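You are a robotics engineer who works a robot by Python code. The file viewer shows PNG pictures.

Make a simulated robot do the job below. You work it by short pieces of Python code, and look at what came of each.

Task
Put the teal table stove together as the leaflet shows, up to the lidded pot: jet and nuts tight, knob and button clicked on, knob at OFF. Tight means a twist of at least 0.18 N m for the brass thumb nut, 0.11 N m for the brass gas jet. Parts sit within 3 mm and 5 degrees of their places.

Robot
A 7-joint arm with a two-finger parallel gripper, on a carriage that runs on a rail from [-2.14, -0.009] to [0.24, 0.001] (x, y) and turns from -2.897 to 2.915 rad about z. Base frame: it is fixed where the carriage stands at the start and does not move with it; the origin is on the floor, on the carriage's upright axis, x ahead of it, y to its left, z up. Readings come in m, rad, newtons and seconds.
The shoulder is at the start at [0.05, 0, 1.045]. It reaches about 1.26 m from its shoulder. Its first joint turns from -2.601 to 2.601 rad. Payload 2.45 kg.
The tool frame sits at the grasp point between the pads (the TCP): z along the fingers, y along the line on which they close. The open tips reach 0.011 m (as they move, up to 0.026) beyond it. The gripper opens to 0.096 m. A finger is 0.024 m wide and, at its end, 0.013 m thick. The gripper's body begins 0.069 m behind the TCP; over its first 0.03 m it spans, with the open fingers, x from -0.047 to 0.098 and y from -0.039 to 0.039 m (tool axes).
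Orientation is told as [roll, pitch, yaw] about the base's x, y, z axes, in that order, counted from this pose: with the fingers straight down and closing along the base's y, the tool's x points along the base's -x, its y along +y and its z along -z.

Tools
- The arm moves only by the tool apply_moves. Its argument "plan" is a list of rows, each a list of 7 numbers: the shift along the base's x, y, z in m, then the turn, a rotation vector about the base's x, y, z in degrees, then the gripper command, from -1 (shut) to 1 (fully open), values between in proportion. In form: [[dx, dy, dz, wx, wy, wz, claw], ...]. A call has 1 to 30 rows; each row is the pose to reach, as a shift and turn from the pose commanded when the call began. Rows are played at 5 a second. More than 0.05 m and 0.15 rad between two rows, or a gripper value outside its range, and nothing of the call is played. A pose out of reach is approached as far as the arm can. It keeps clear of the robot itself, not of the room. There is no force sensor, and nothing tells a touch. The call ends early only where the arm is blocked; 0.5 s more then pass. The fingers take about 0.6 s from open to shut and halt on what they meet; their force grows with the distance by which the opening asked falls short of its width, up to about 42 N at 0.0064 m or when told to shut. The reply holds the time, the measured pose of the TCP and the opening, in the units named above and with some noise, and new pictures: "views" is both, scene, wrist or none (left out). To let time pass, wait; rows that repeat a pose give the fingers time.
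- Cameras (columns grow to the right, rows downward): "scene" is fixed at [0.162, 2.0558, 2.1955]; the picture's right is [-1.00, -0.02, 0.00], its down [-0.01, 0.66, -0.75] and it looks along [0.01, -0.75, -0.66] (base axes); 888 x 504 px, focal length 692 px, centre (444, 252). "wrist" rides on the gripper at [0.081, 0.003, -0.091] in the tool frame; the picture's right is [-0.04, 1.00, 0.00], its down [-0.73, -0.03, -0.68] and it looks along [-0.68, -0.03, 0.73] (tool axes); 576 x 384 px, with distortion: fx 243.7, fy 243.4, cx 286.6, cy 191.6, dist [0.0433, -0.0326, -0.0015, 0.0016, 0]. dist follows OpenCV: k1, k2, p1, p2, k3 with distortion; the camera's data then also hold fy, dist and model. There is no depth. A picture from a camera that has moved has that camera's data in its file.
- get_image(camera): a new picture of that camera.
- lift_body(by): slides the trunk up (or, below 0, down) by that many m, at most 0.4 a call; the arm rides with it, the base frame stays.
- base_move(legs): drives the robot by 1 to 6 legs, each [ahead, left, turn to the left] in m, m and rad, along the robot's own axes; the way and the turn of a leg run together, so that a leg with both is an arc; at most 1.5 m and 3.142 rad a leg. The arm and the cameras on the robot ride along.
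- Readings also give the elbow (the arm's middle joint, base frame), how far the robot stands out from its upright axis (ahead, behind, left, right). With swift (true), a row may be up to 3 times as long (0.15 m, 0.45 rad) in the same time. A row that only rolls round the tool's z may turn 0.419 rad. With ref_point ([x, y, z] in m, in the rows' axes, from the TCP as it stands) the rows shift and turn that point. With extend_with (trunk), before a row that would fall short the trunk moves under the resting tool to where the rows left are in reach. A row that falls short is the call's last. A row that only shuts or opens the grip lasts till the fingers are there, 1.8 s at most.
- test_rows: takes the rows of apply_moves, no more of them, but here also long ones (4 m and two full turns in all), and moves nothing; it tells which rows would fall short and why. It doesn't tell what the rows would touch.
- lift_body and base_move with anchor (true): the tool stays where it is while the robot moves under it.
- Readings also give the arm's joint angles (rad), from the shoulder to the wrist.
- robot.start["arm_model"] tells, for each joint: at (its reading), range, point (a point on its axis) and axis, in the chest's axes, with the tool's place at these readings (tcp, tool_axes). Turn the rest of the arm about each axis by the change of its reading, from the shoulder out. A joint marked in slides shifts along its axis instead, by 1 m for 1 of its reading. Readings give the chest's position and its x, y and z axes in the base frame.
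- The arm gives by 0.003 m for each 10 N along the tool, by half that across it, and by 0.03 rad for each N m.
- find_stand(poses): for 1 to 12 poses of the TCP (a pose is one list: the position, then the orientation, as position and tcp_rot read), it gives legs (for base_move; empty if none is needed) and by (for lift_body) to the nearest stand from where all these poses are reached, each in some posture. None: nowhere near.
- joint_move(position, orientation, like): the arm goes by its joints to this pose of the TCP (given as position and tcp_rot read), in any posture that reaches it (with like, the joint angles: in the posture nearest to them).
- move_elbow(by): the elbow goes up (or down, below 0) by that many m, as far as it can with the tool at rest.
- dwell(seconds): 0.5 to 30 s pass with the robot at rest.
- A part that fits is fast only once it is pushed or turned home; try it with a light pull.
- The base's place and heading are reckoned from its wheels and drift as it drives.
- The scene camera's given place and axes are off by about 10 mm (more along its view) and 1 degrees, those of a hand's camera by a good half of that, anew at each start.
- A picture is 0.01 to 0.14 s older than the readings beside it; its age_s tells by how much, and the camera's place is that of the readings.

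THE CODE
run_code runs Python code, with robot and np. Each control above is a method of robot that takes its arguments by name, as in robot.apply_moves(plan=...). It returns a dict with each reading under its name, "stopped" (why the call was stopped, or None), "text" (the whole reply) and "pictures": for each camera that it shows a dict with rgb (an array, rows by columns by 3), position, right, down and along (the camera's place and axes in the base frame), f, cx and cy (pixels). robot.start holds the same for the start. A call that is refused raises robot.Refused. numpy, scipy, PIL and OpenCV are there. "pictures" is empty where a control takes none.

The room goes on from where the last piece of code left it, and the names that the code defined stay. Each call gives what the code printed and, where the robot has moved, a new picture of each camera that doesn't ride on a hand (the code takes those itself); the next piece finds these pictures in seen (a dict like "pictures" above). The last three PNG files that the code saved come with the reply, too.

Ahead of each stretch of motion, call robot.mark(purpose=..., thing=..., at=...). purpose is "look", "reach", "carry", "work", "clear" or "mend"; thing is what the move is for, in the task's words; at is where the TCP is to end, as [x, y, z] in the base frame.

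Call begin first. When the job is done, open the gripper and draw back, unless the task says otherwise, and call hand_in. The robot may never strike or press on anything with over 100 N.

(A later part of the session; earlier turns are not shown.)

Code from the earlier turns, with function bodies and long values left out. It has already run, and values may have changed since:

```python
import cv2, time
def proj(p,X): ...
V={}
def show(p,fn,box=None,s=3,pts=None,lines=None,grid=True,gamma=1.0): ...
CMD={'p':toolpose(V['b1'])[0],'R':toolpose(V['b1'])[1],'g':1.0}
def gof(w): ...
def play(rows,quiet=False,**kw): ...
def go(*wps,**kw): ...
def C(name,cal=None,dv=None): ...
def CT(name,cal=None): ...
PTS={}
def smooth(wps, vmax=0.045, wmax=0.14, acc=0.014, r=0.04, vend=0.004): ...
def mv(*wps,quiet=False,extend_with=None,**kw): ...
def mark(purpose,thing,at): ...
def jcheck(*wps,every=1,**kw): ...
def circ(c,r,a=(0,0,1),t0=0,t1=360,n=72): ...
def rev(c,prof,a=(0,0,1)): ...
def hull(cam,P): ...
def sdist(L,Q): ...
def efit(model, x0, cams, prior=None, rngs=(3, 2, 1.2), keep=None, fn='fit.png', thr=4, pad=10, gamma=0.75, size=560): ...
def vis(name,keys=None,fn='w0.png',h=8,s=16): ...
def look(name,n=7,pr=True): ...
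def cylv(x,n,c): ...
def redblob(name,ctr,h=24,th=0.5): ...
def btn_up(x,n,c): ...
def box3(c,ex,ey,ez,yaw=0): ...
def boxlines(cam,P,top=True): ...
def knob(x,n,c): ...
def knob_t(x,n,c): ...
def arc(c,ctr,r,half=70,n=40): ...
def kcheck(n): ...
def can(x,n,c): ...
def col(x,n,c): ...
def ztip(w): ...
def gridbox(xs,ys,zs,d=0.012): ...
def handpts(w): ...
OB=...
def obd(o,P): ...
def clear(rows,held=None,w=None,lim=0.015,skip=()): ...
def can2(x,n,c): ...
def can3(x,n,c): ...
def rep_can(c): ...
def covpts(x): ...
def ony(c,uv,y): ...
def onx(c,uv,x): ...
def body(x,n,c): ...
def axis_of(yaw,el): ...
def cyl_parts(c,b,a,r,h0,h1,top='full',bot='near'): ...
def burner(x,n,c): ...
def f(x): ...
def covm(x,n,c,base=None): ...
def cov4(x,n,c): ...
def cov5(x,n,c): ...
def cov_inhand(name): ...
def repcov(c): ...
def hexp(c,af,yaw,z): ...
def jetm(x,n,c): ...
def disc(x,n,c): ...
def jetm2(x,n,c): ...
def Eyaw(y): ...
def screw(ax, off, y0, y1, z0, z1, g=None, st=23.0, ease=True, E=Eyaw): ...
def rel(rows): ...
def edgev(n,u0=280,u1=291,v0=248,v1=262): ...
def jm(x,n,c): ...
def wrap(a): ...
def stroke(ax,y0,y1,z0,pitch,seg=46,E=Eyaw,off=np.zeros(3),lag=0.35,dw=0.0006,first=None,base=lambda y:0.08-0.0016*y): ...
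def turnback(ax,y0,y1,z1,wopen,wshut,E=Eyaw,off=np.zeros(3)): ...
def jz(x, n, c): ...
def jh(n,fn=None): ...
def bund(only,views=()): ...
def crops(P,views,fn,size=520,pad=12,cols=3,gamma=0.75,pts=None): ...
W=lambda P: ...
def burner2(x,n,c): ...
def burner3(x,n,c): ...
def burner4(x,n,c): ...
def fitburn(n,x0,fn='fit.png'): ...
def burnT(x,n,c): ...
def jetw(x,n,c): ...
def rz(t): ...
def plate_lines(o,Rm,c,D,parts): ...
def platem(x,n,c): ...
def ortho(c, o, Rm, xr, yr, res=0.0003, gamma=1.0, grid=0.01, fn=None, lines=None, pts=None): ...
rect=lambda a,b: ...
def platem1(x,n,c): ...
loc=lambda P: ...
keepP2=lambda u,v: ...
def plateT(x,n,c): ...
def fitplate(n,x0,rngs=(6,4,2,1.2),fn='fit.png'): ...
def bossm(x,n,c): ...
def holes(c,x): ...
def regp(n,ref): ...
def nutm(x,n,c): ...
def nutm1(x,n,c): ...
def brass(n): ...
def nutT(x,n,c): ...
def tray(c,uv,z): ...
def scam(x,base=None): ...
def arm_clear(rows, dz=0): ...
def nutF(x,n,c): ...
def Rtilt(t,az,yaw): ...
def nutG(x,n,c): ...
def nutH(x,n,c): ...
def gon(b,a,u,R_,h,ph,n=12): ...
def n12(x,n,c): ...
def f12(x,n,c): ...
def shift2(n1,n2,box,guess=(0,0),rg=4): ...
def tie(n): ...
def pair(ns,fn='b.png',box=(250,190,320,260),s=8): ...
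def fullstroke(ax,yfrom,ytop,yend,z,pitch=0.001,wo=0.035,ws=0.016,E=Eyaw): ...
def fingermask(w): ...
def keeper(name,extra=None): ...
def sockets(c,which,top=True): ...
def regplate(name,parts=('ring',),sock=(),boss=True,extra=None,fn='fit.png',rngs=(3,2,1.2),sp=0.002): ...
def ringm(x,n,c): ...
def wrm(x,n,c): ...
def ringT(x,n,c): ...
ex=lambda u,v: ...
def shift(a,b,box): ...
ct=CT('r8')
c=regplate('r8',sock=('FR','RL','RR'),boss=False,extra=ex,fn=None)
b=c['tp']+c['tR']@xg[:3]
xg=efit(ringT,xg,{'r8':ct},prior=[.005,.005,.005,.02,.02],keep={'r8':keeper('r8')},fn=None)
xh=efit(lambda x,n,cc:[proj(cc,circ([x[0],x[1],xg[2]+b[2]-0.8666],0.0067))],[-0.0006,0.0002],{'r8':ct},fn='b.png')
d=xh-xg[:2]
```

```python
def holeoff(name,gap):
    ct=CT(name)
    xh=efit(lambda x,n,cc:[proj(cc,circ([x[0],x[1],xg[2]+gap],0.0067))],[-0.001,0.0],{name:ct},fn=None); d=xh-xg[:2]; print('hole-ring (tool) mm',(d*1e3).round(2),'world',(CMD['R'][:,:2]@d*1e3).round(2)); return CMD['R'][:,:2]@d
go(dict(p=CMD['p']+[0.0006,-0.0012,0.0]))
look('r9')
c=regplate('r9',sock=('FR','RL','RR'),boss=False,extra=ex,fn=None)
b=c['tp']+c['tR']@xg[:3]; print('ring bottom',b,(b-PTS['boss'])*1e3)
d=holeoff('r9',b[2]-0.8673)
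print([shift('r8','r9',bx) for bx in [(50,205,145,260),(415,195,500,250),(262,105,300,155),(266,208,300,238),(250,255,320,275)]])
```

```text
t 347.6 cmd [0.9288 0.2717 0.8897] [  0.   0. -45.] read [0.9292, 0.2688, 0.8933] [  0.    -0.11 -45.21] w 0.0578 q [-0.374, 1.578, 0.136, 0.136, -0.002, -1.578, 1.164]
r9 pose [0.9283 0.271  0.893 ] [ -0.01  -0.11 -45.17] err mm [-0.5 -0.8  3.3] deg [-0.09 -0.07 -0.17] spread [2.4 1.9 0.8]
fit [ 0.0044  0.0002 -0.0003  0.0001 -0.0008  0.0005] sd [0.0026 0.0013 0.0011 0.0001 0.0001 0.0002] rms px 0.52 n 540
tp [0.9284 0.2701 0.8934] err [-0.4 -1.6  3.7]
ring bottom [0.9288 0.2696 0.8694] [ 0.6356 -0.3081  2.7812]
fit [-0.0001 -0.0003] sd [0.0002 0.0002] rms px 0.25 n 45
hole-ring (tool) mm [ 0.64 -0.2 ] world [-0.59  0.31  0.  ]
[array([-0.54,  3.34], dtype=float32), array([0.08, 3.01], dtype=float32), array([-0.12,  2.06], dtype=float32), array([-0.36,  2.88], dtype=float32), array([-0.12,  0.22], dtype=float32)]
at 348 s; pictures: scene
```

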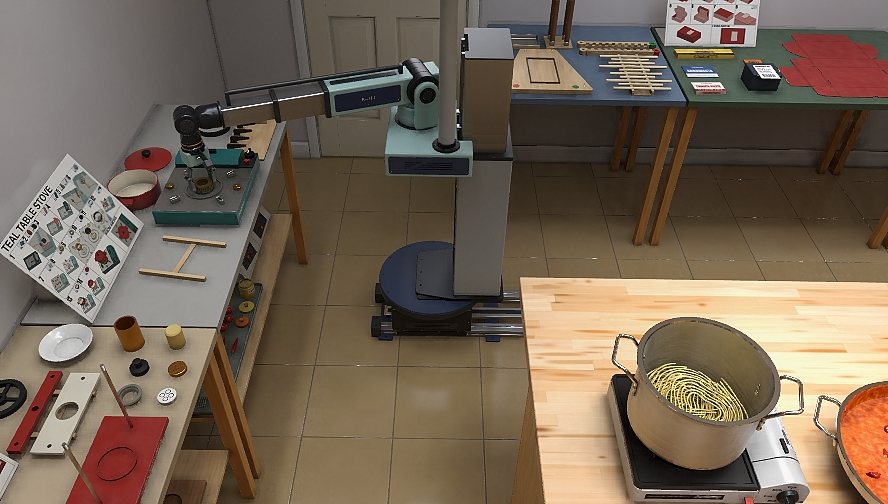

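```python
mv(dict(p=CMD['p']+[-0.0003,0.0002,-0.006]),vmax=0.003)
look('r10')
c=regplate('r10',sock=('FR','RL','RR'),boss=False,extra=ex,fn=None)
xg2=efit(ringT,xg,{'r10':CT('r10')},prior=[.005,.005,.005,.02,.02],keep={'r10':keeper('r10')},fn=None)
b=c['tp']+c['tR']@xg2[:3]; print('ring bottom',b,(b-PTS['boss'])*1e3)
d=holeoff('r10',b[2]-0.8673)
show(V['r10'],'a.png',(200,150,370,320),5,gamma=0.8)
```

```text
t 348.6 cmd [0.9285 0.2719 0.8837] [  0.   0. -45.] read [0.9288, 0.2694, 0.888] [  0.    -0.11 -45.21] w 0.0578 q [-0.374, 1.571, 0.134, 0.134, -0.002, -1.571, 1.166]
r10 pose [0.9264 0.2702 0.8874] [ -0.03  -0.1  -45.17] err mm [-2.1 -1.8  3.7] deg [-0.09 -0.05 -0.17] spread [3.  1.1 2.2]
fit [ 0.0001  0.001  -0.0041  0.0008  0.0004  0.0016] sd [0.0012 0.0023 0.0015 0.0001 0.0001 0.0001] rms px 0.68 n 567
tp [0.9272 0.2705 0.889 ] err [-1.3 -1.4  5.3]
fit [-0.0008 -0.0001  0.0241  0.0035 -0.0034] sd [0.0003 0.0001 0.0003 0.0077 0.0086] rms px 0.27 n 291
ring bottom [0.9276 0.2698 0.8649] [-0.5704 -0.0939 -1.738 ]
fit [-0.0007 -0.0002] sd [0.0002 0.0002] rms px 0.2 n 45
hole-ring (tool) mm [ 0.02 -0.09] world [-0.08 -0.05  0.  ]
at 349 s; pictures: scene, a.png
```

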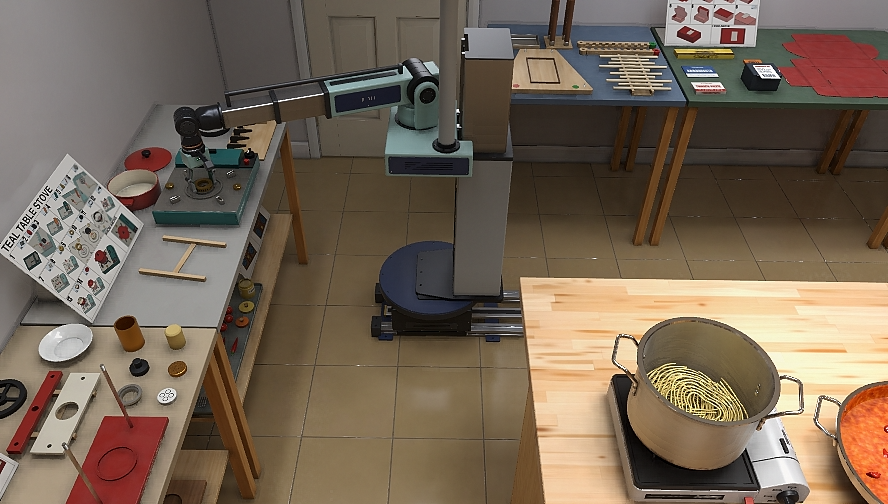

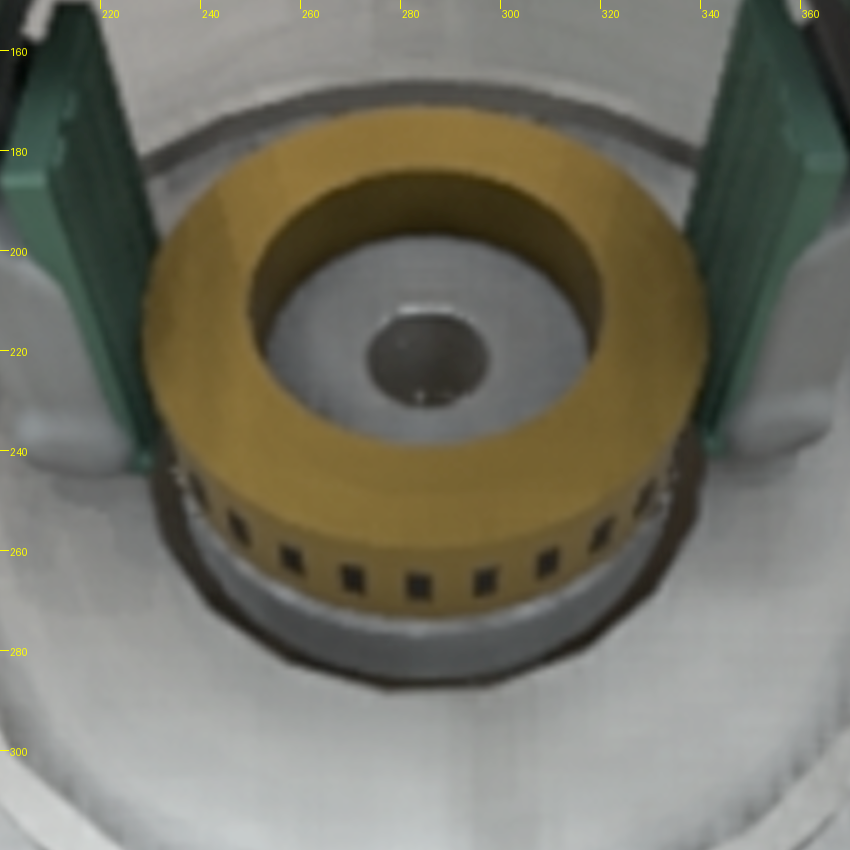

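```python
mv(dict(p=CMD['p']+[0,0,-0.0045]),vmax=0.003)
look('r11')
c=regplate('r11',sock=('FR','RL','RR'),boss=False,extra=ex,fn=None)
xg2=efit(ringT,xg,{'r11':CT('r11')},prior=[.005,.005,.005,.02,.02],keep={'r11':keeper('r11')},fn=None)
b=c['tp']+c['tR']@xg2[:3]; print('ring bottom',b,(b-PTS['boss'])*1e3)
show(V['r11'],'a.png',(200,150,370,320),5,gamma=0.8)
Pc=rev([0.835,-0.285,0.8062],[(0.032,0),(0.032,0.016)])
crops(Pc,['start','b1','bt1','bt2','bt3','k1','k2','k3','s1','s2','p4','r1','r2','n1','n4'],'b.png',size=330,cols=4,pad=6)
```

```text
t 349.1 cmd [0.9285 0.2719 0.8792] [  0.   0. -45.] read [0.9267, 0.2686, 0.8852] [  0.11  -0.11 -45.21] w 0.0578 q [-0.374, 1.567, 0.134, 0.134, -0.002, -1.566, 1.164]
r11 pose [0.9265 0.2698 0.8849] [  0.04  -0.14 -45.16] err mm [-2.  -2.1  5.7] deg [-0.07 -0.13 -0.16] spread [2.3 0.4 0.9]
fit [-0.      0.0012 -0.0052  0.0009  0.0001  0.001 ] sd [0.0011 0.0023 0.0016 0.0001 0.0001 0.0001] rms px 0.67 n 611
tp [0.9274 0.2699 0.886 ] err [-1.1 -2.   6.8]
fit [-0.0012 -0.0001  0.0245  0.0076 -0.0033] sd [0.0003 0.0001 0.0003 0.0076 0.0086] rms px 0.26 n 296
ring bottom [0.9281 0.269  0.8615] [-0.0596 -0.9425 -5.104 ]
10 crops
at 349 s; pictures: scene, a.png, b.png
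```

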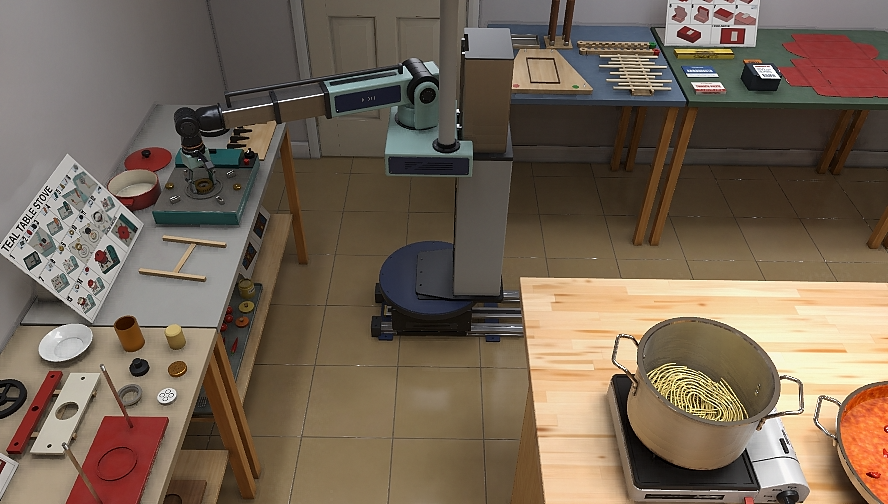

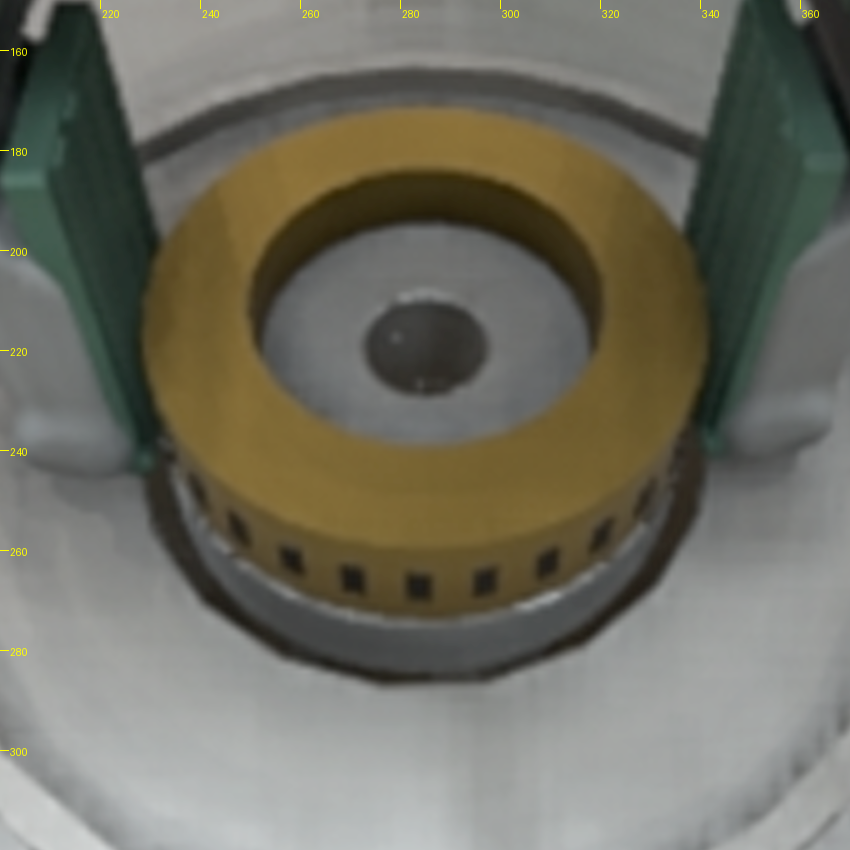

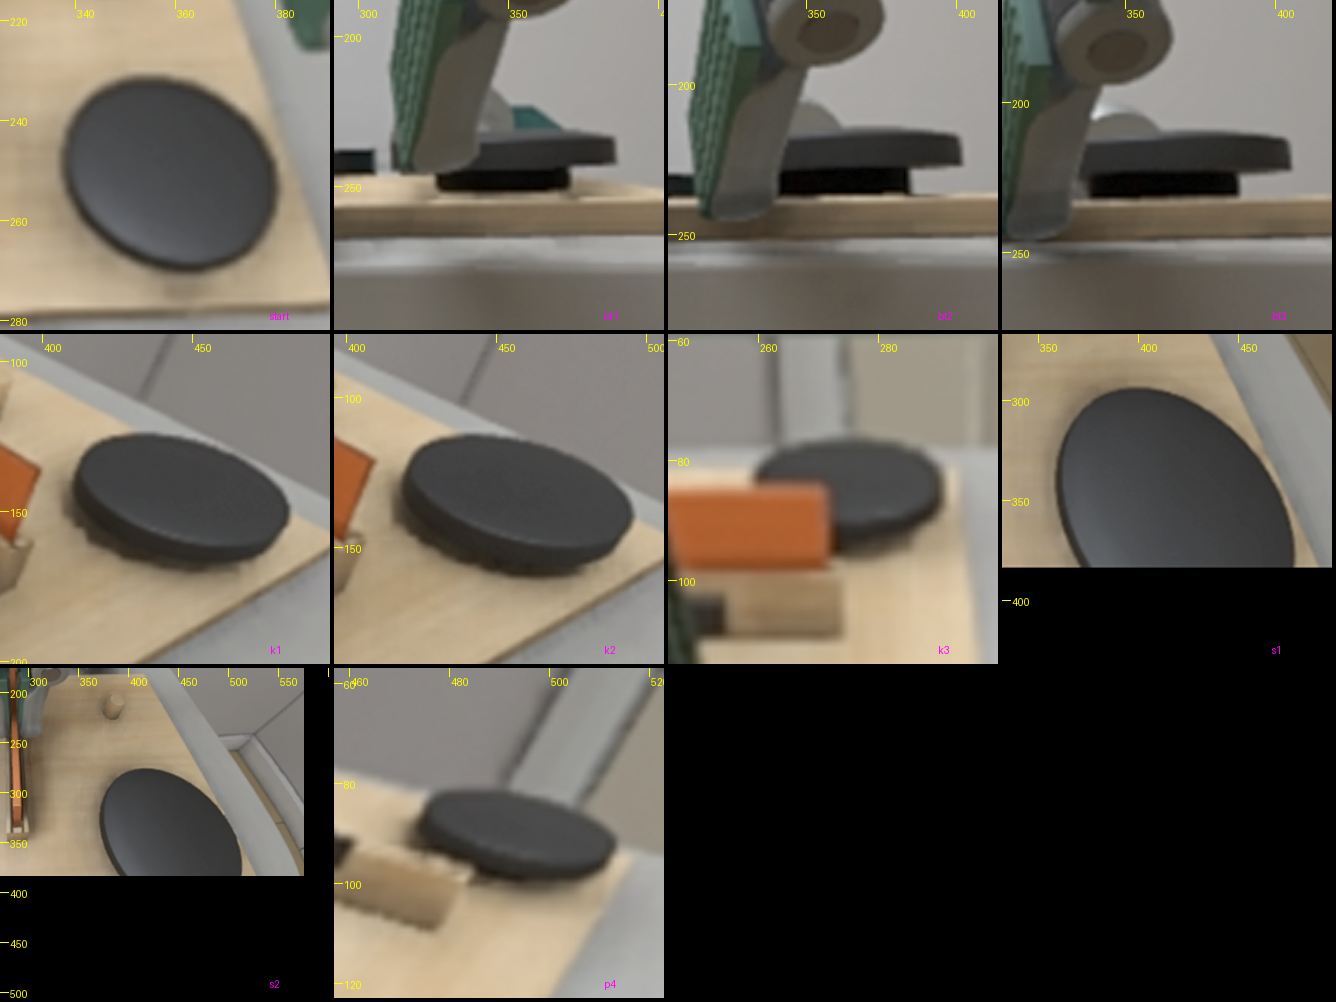

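```python
def capm(x,n,c):
    b=np.array([x[0],x[1],0.8062]); return [hull(c,rev(b,[(x[2],x[3]),(x[2],x[4])]))]
vs=['start','k1','k2','s1','s2','bt2','bt3']
kp={n:keeper(n) for n in vs if 'r' in V[n]}
kp['bt2']=lambda u,v:u>352; kp['bt3']=lambda u,v:u>352
xc=efit(capm,[0.835,-0.285,0.03,0.006,0.013],{n:C(n) for n in vs},keep=kp,rngs=(6,4,2,1.2),size=400,prior=[.01]*5)
Pw=rev([1.027,-0.184,0.7993],[(0.064,0),(0.064,0.02)])
crops(Pw,['start','b1','c1','c2','c7','v1','v2','r1','r2','r3','s1','s2','u1','u2','n1','j1'],'b.png',size=330,cols=4,pad=6)
```

```text
fit [ 0.8303 -0.2856  0.0293  0.0015  0.0138] sd [0.0001 0.0001 0.0001 0.0002 0.0002] rms px 0.54 n 670
12 crops
at 349 s; pictures: fit.png, b.png
```

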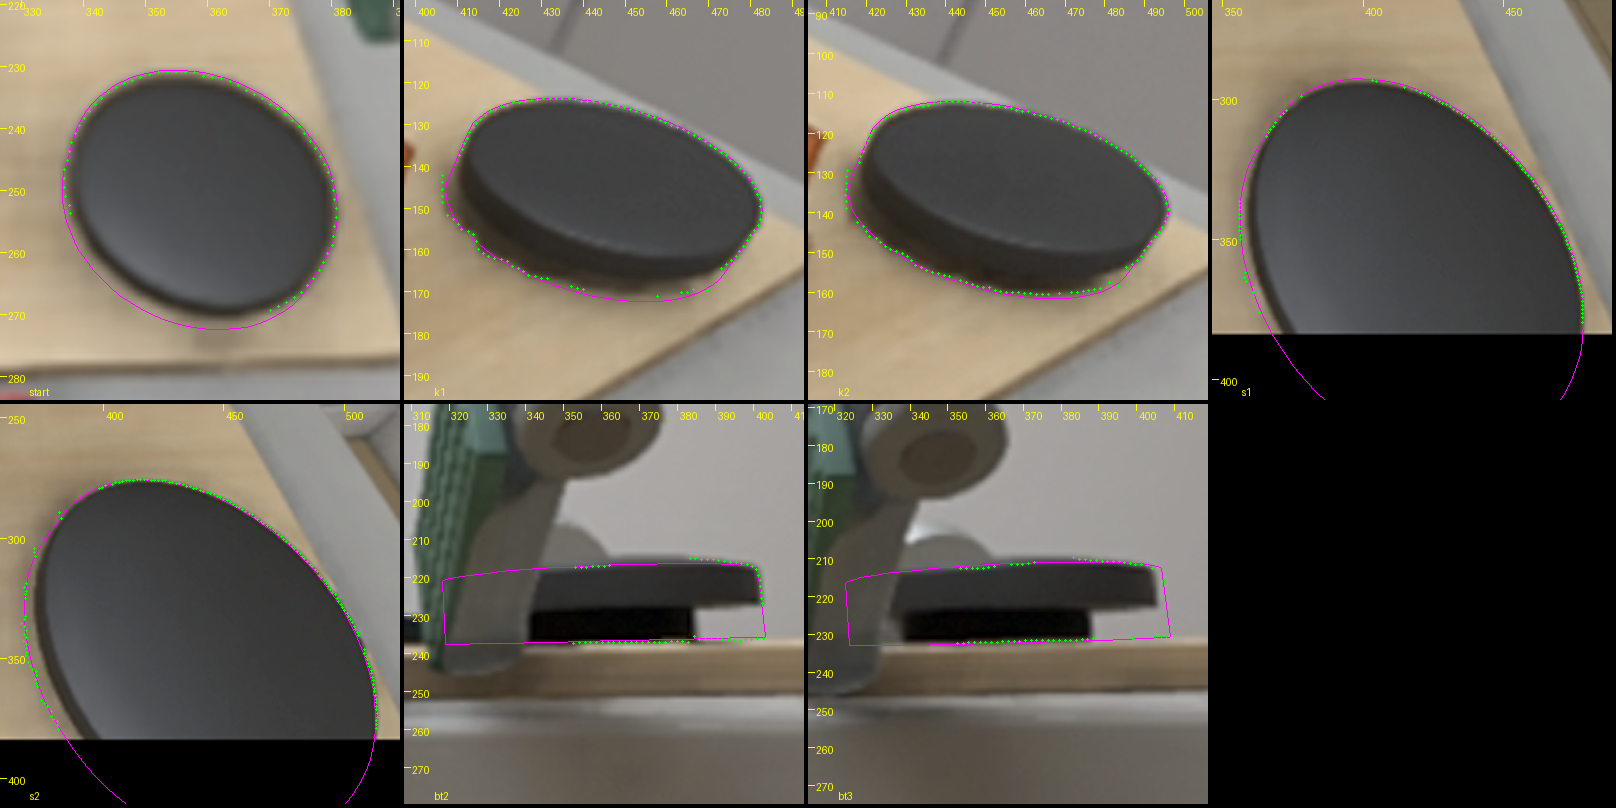

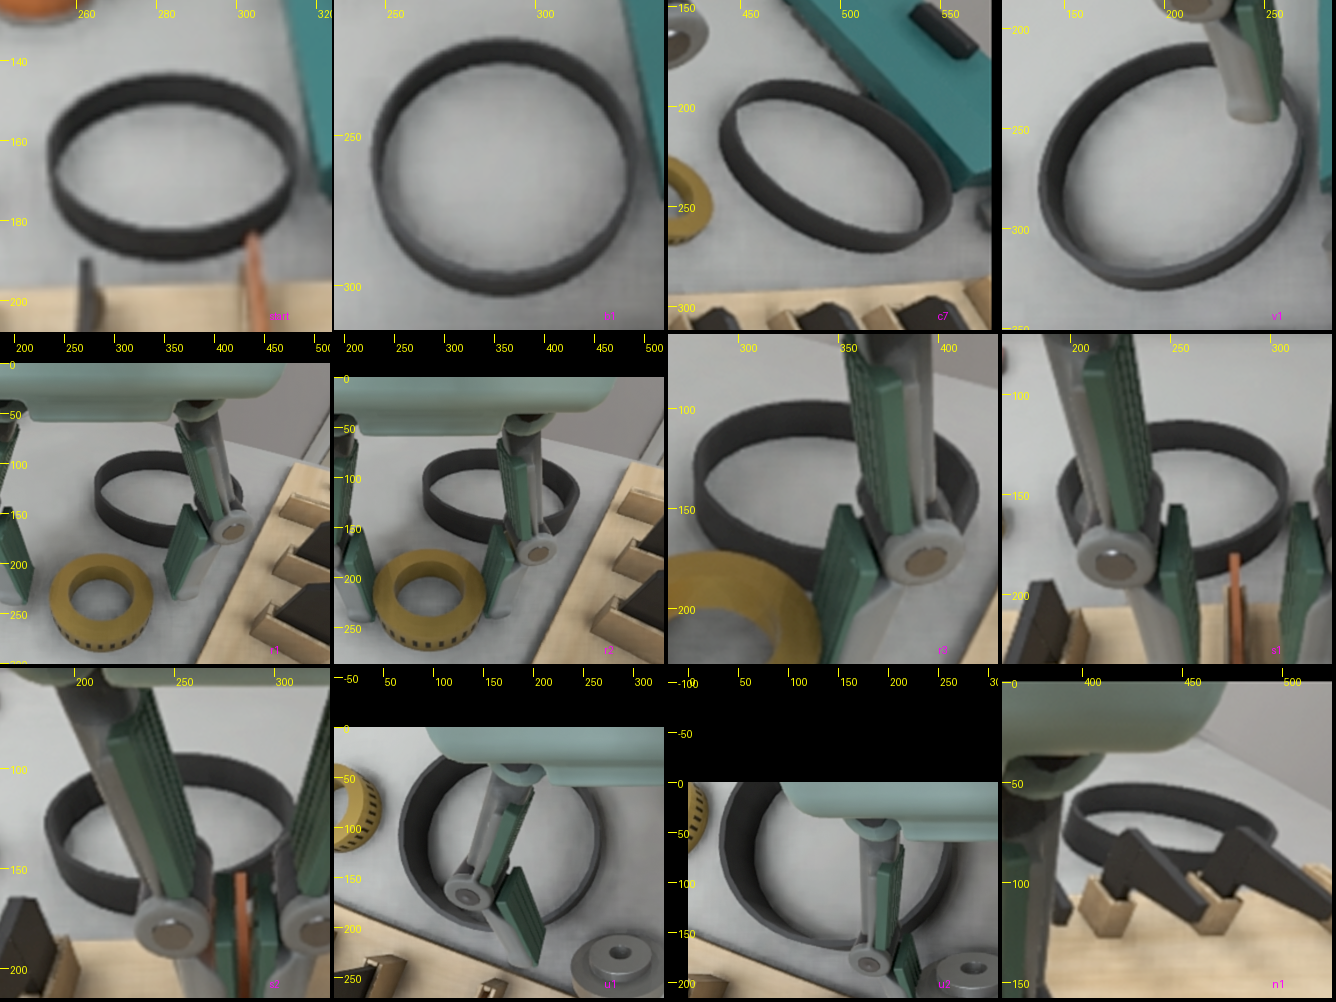

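```python
xc=efit(capm,[0.8305,-0.2858,0.0285,0.0065,0.0138],{n:C(n) for n in vs},keep=kp,rngs=(1.5,1.2,1),size=300,prior=[.002,.002,.002,.0003,.001],thr=9,fn='a.png')
def wringm(x,n,c):
    b=np.array([x[0],x[1],0.7993]); cl=c['position']-b; t0=np.degrees(np.arctan2(cl[1],cl[0]))
    ci=lambda r,z,a0,a1: proj(c,b+np.c_[r*np.cos(np.radians(np.linspace(a0,a1,40))),r*np.sin(np.radians(np.linspace(a0,a1,40))),np.full(40,z)])
    return [hull(c,rev(b,[(x[2],0),(x[2],x[3])])),ci(x[4],x[3],t0-45,t0+45),ci(x[4],0,t0+135,t0+225)]
vs2=['start','b1','c7','v1','r1','r2','u1','u2']
# first guess from picked outline points
from scipy.optimize import least_squares
pk={'b1':[(245,258),(334,258),(289,217),(289,304)],'start':[(252.5,165),(315,165),(284,143),(283,190.5)],'v1':[(136,275),(195,330)],'c7':[(439,220),(530,272.5),(555,245),(473,186)]}
f=lambda x: np.concatenate([sdist(wringm([*x,0.05],n,C(n))[0],np.array(U,float)) for n,U in pk.items()])
s=least_squares(f,[1.027,-0.184,0.055,0.018],x_scale=0.001); print(s.x,s.fun.round(1))
xw=efit(wringm,[*s.x,s.x[2]-0.003],{n:C(n) for n in vs2},keep={n:keeper(n,lambda u,v:v>62) for n in vs2 if 'r' in V[n]},rngs=(3,2,1.2),size=400,thr=9)
```

```text
fit [ 0.8302 -0.2858  0.0292  0.0072  0.0137] sd [0.0001 0.0001 0.0001 0.0002 0.0001] rms px 0.43 n 715
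[ 1.0261 -0.1855  0.0611  0.0186] [-0.5  0.4  0.1  0.4 -0.5  0.2 -0.1 -0.   0.8 -0.8 -0.1  0.7 -0.5 -0.2]
fit [ 1.0251 -0.1858  0.0608  0.0194  0.0576] sd [0.0001 0.0001 0.0001 0.0001 0.0001] rms px 0.38 n 1665
at 349 s; pictures: a.png, fit.png
```

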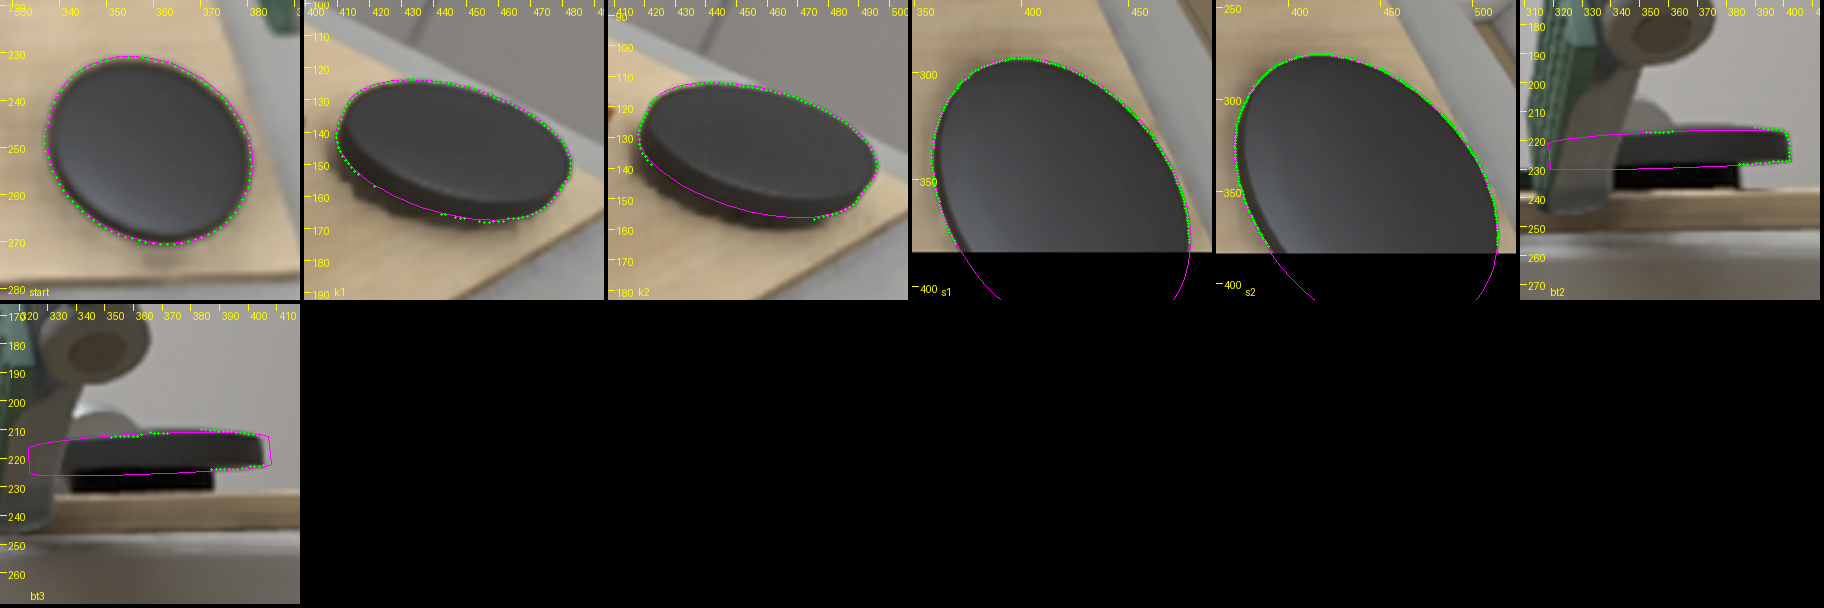

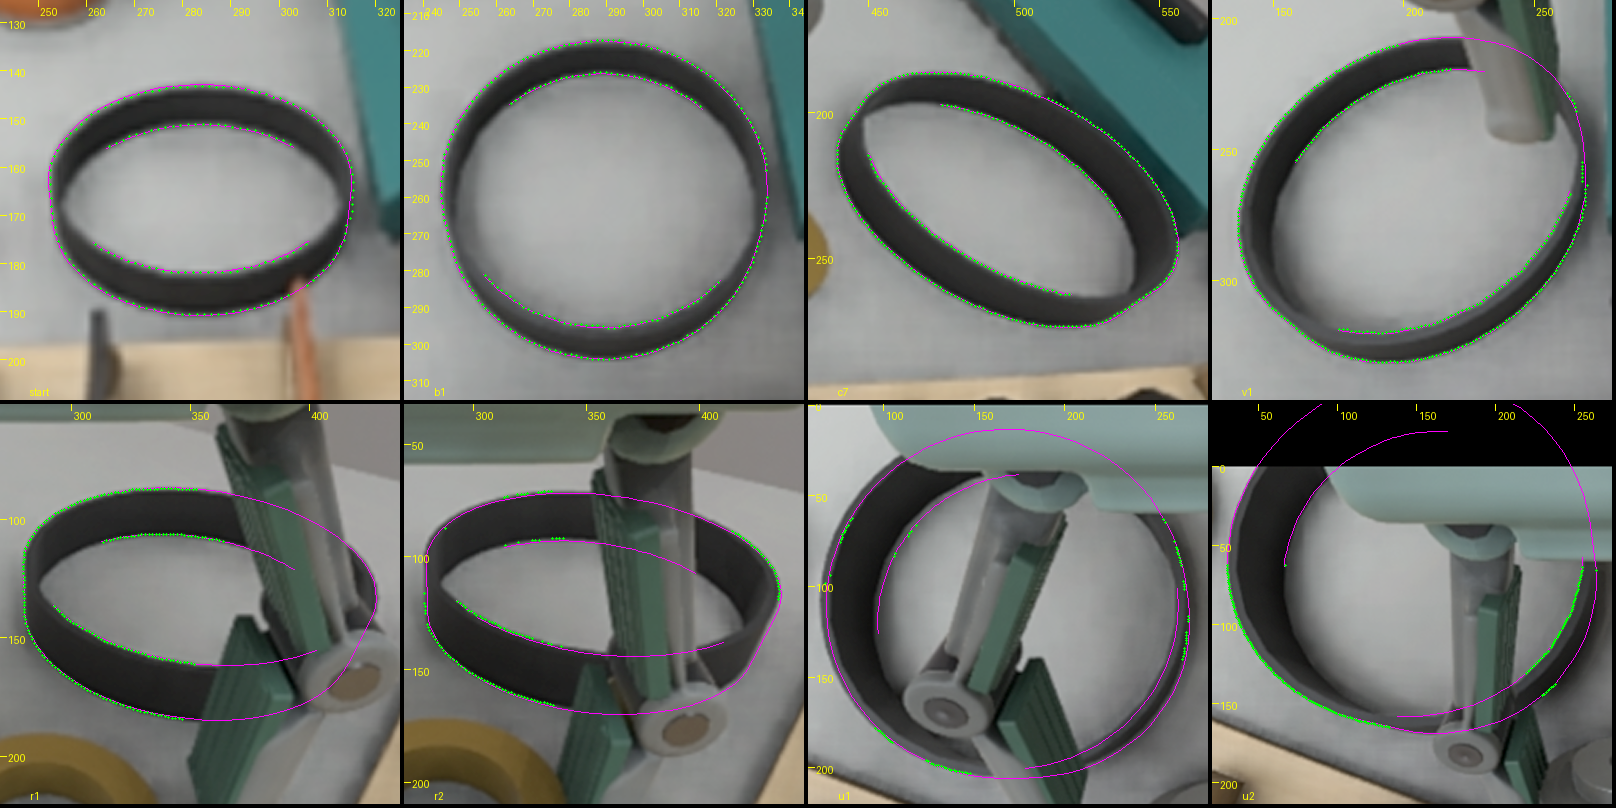

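```python
OB['wring']=('c',1.0251,-0.1858,0.061,0.819); OB['cap']=('c',0.8302,-0.2858,0.029,0.8205); OB['bring']=('c',0.9282,0.27,0.029,0.875)
mark('clear','brass burner ring',CMD['p']+[0,0,0.05])
go(dict(g=gof(0.076)))
look('r12',n=4)
E=np.array([-0.0005,-0.002,0.003])
cg=np.array([0.8302,-0.2858,0.8342])
tgt=cg+[0,0,0.03]-E
wps=[dict(p=CMD['p']+[0,0,0.055],r=0.03),dict(p=[0.89,0.05,0.955],r=0.06),dict(p=tgt+[0.004,0.025,0.04],r=0.04),dict(p=tgt)]
rows=smooth(wps); clear(rows,lim=0.02); jcheck(*wps)
play(rows[:2],quiet=True) if False else None
mark('reach','black burner cap',cg)
play(rows); look('a1')
c=C('a1'); show(V['a1'],'a.png',None,2,lines=capm(xc,'a1',c)); show(V['r12'],'b.png',(170,130,400,330),4,gamma=0.8)
```

```text
t 349.9 cmd [0.9285 0.2719 0.8792] [  0.   0. -45.] read [0.9281, 0.2687, 0.8817] [  0.11  -0.11 -45.21] w 0.0756 q [-0.372, 1.564, 0.134, 0.134, 0.0, -1.56, 1.164]
r12 pose [0.9271 0.2694 0.8819] [  0.15  -0.12 -45.19] err mm [-1.4 -2.5  2.7] deg [ 0.02 -0.19 -0.19] spread [1.2 1.  2.2]
clearance mm (row of 17): {'burner': (16.1, 0), 'plate': (17.7, 0), 'ring': (13.0, 0), 'bring': (9.0, 0)}
17 rows; min [-0.38  1.53  0.08  0.08  0.   -1.67  0.33] max [ 0.46  1.67  0.14  0.14  0.   -1.53  1.16] end [ 0.46  1.53  0.09  0.09  0.   -1.53  0.33] OK max step [0.07 0.04 0.01 0.01 0.   0.04 0.07]
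t 353.8 cmd [ 0.8307 -0.2838  0.8612] [  0.   0. -45.] read [0.8297, -0.288, 0.8622] [  0.11  -0.06 -45.26] w 0.0756 q [0.463, 1.532, 0.094, 0.094, 0.002, -1.531, 0.328]
a1 pose [ 0.8286 -0.2852  0.8619] [  0.18  -0.05 -45.22] err mm [-2.1 -1.4  0.7] deg [ 0.09 -0.16 -0.22] spread [1.2 3.3 2.2]
at 354 s; pictures: scene, a.png, b.png
```

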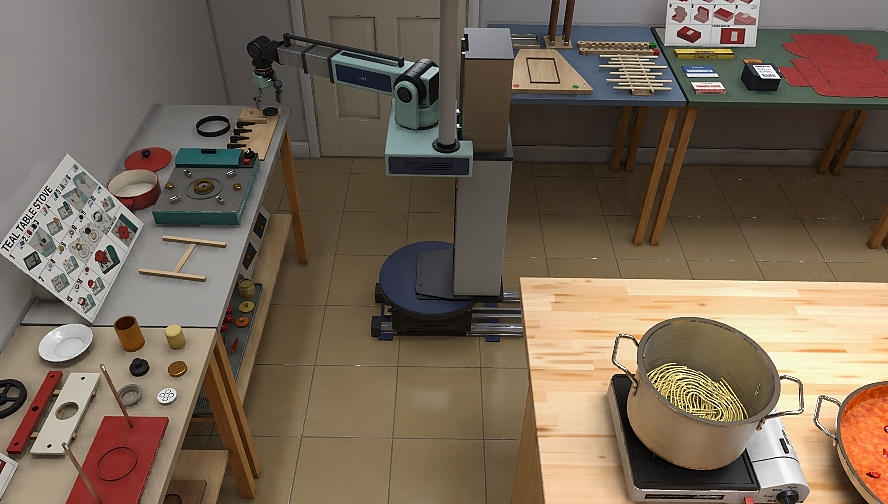

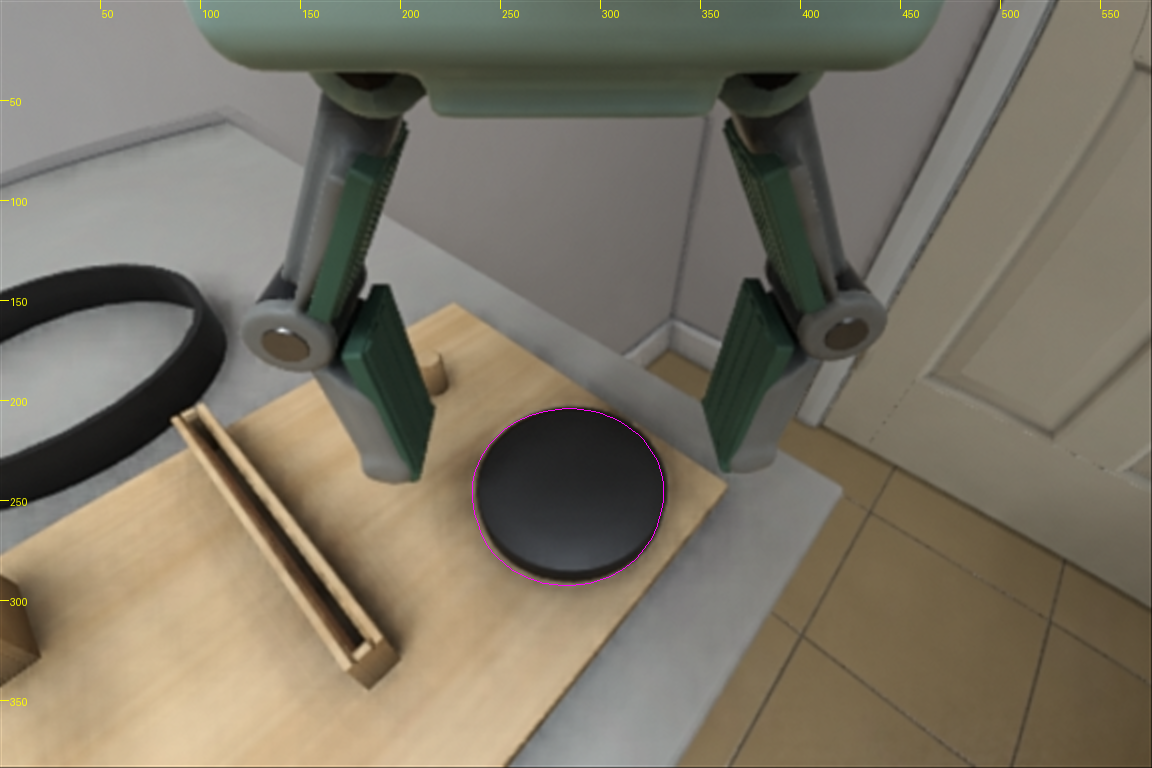

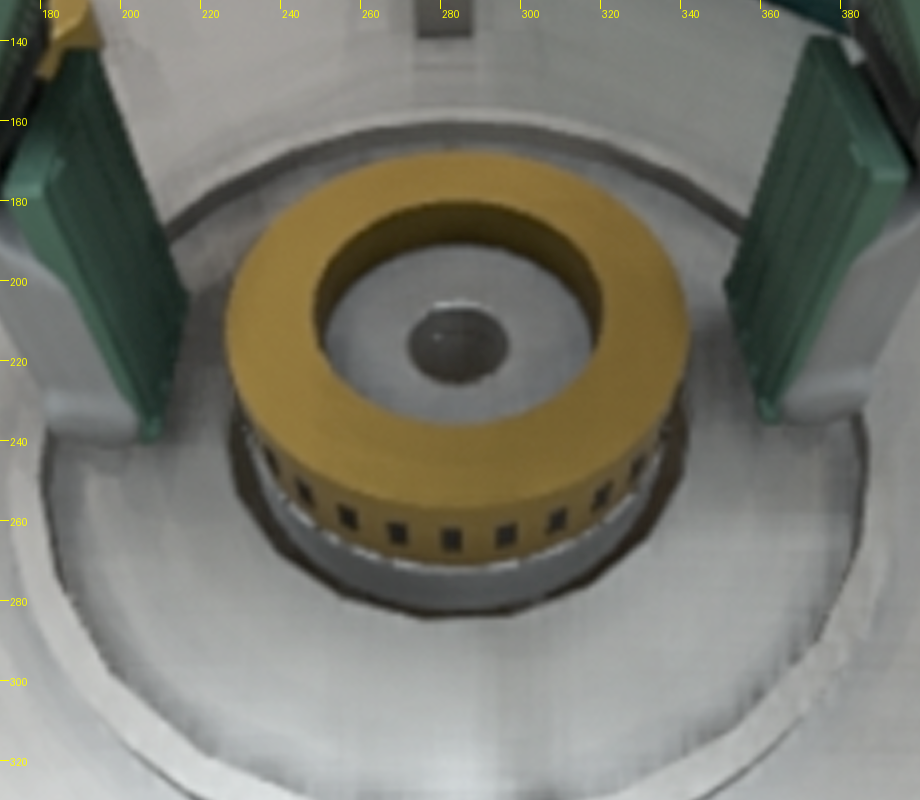

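```python
def capT(x,n,c):
    a=np.array([np.sin(x[3]),np.sin(x[4]),-1]); a/=np.linalg.norm(a); b=np.array(x[:3])  # b = centre of the disc's underside
    return [hull(c,rev(b,[(0.029,0),(0.029,0.0063)],a))]
c=C('a1'); x0=c['tR'].T@(np.array([0.8302,-0.2858,0.8134])-c['tp'])
xa=efit(capT,[*x0,0,0],{'a1':CT('a1')},prior=[.005,.005,.005,.003,.003],thr=9,rngs=(3,2,1.2))
print(x0,xa,'world',c['tp']+c['tR']@xa[:3])
print(vis('a1',['brd_fr','brd_nr','peg']))
# the brass ring's place from r12
c=regplate('r12',sock=('FR','RL','RR'),boss=False,extra=ex,fn=None)
xr=efit(lambda x,n,cc: ringm([x[0],x[1],0.029,0.0185,0.0138,x[2]],n,cc),[0.9282,0.27,0.861],{'r12':c},fn='b.png',thr=5)
```

```text
fit [-0.0017 -0.0005  0.0469 -0.0002  0.0003] sd [0.0002 0.0001 0.0004 0.003  0.0031] rms px 0.15 n 197
[-0.0015  0.0005  0.0485] [-0.0017 -0.0005  0.0469 -0.0002  0.0003] world [ 0.8296 -0.2867  0.815 ]
{'brd_fr': array([224.9204, 151.7654]), 'peg': array([210.6534, 180.8035]), 'brd_nr': array([362.02  , 244.0902])}
fit [ 0.0045  0.0017 -0.0004  0.0012 -0.0002  0.0002] sd [0.0024 0.0022 0.0011 0.0001 0.0001 0.0002] rms px 0.51 n 750
tp [0.9283 0.2692 0.8822] err [-0.2 -2.8  3. ]
fit [0.9288 0.2691 0.8613] sd [0.0001 0.0001 0.0002] rms px 0.27 n 359
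at 354 s; pictures: fit.png, w0.png, b.png
```

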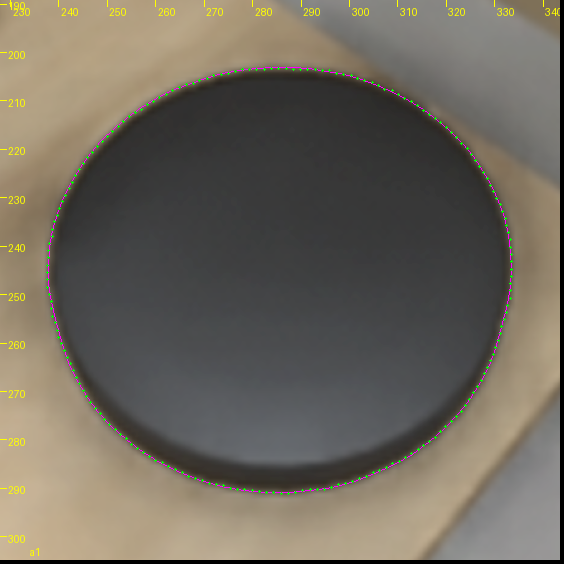

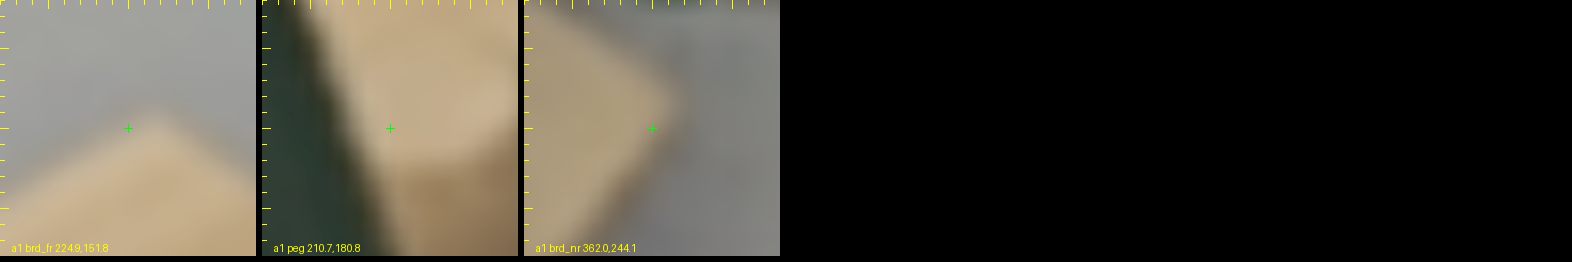

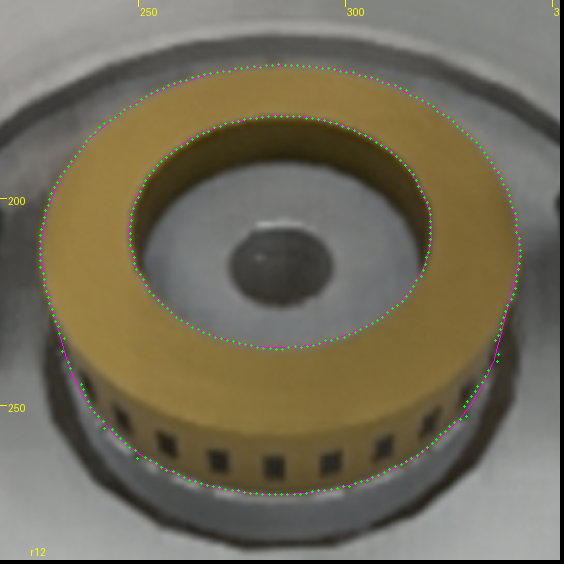

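```python
PTS['bring']=np.array([0.9288,0.2691,0.8751])
mv(dict(p=CMD['p']+[0.0005,-0.001,-0.0265]),vmax=0.015)
look('a2')
xa=efit(capT,[0,0,0.021,0,0],{'a2':CT('a2')},prior=[.005,.005,.005,.003,.003],thr=9,rngs=(5,3,2,1.2))
```

```text
t 354.7 cmd [ 0.8312 -0.2848  0.8347] [  0.   0. -45.] read [0.8302, -0.2855, 0.8352] [  0.06   0.06 -45.26] w 0.0756 q [0.463, 1.491, 0.096, 0.096, 0.002, -1.491, 0.328]
a2 pose [ 0.83   -0.2853  0.8352] [  0.15  -0.02 -45.21] err mm [-1.2 -0.5  0.5] deg [ 0.09 -0.12 -0.21] spread [0.7 1.9 1.7]
fit [-0.0001  0.0001  0.0211 -0.0001  0.0003] sd [0.0002 0.0001 0.0003 0.0029 0.003 ] rms px 0.14 n 220
at 355 s; pictures: scene, fit.png
```

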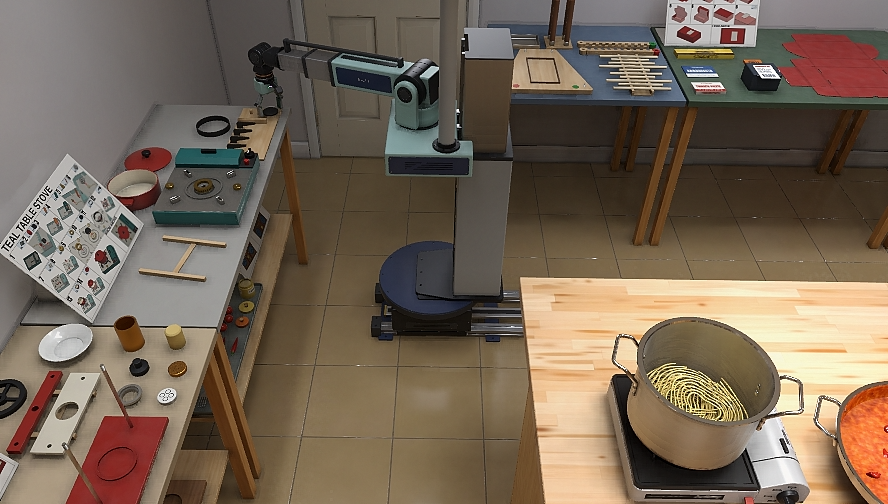

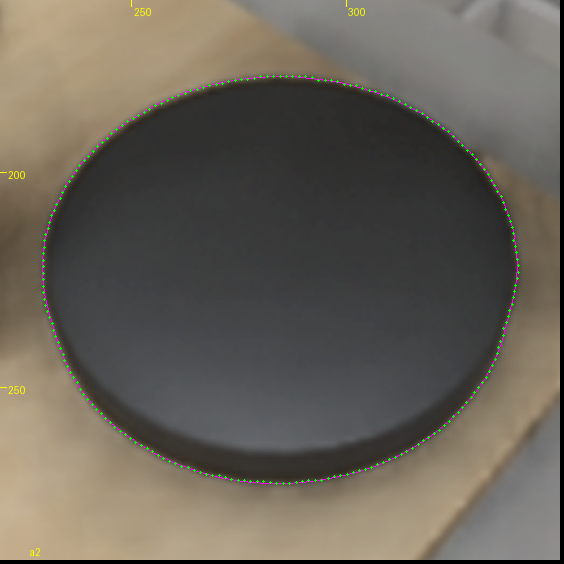

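```python
r=go(dict(g=gof(0.046)))
if 0.052<r['grip_width']<0.060:
    mark('carry','black burner cap',[0.9288,0.2691,0.896])
    mv(dict(p=CMD['p']+[0.002,0.003,0.028]),vmax=0.015)
look('a3')
xa=efit(capT,xa,{'a3':CT('a3')},prior=[.005,.005,.005,.03,.03],thr=9,keep={'a3':keeper('a3')})
show(V['a3'],'a.png',(170,130,400,330),4,gamma=0.7)
```

```text
t 355.4 cmd [ 0.8312 -0.2848  0.8347] [  0.   0. -45.] read [0.8301, -0.2854, 0.8353] [  0.06   0.06 -45.26] w 0.0586 q [0.463, 1.491, 0.096, 0.096, 0.002, -1.491, 0.328]
t 356.5 cmd [ 0.8332 -0.2818  0.8627] [  0.   0. -45.] read [0.8307, -0.2846, 0.8664] [  0.06   0.06 -45.26] w 0.0586 q [0.459, 1.538, 0.094, 0.094, 0.002, -1.536, 0.332]
a3 pose [ 0.8303 -0.2827  0.8662] [  0.09  -0.07 -45.2 ] err mm [-2.9 -0.9  3.5] deg [ 0.01 -0.11 -0.2 ] spread [0.8 1.7 1.2]
fit [-0.0004 -0.0001  0.0205  0.0011  0.004 ] sd [0.0004 0.0001 0.0006 0.0123 0.0108] rms px 0.13 n 167
at 357 s; pictures: scene, fit.png, a.png
```

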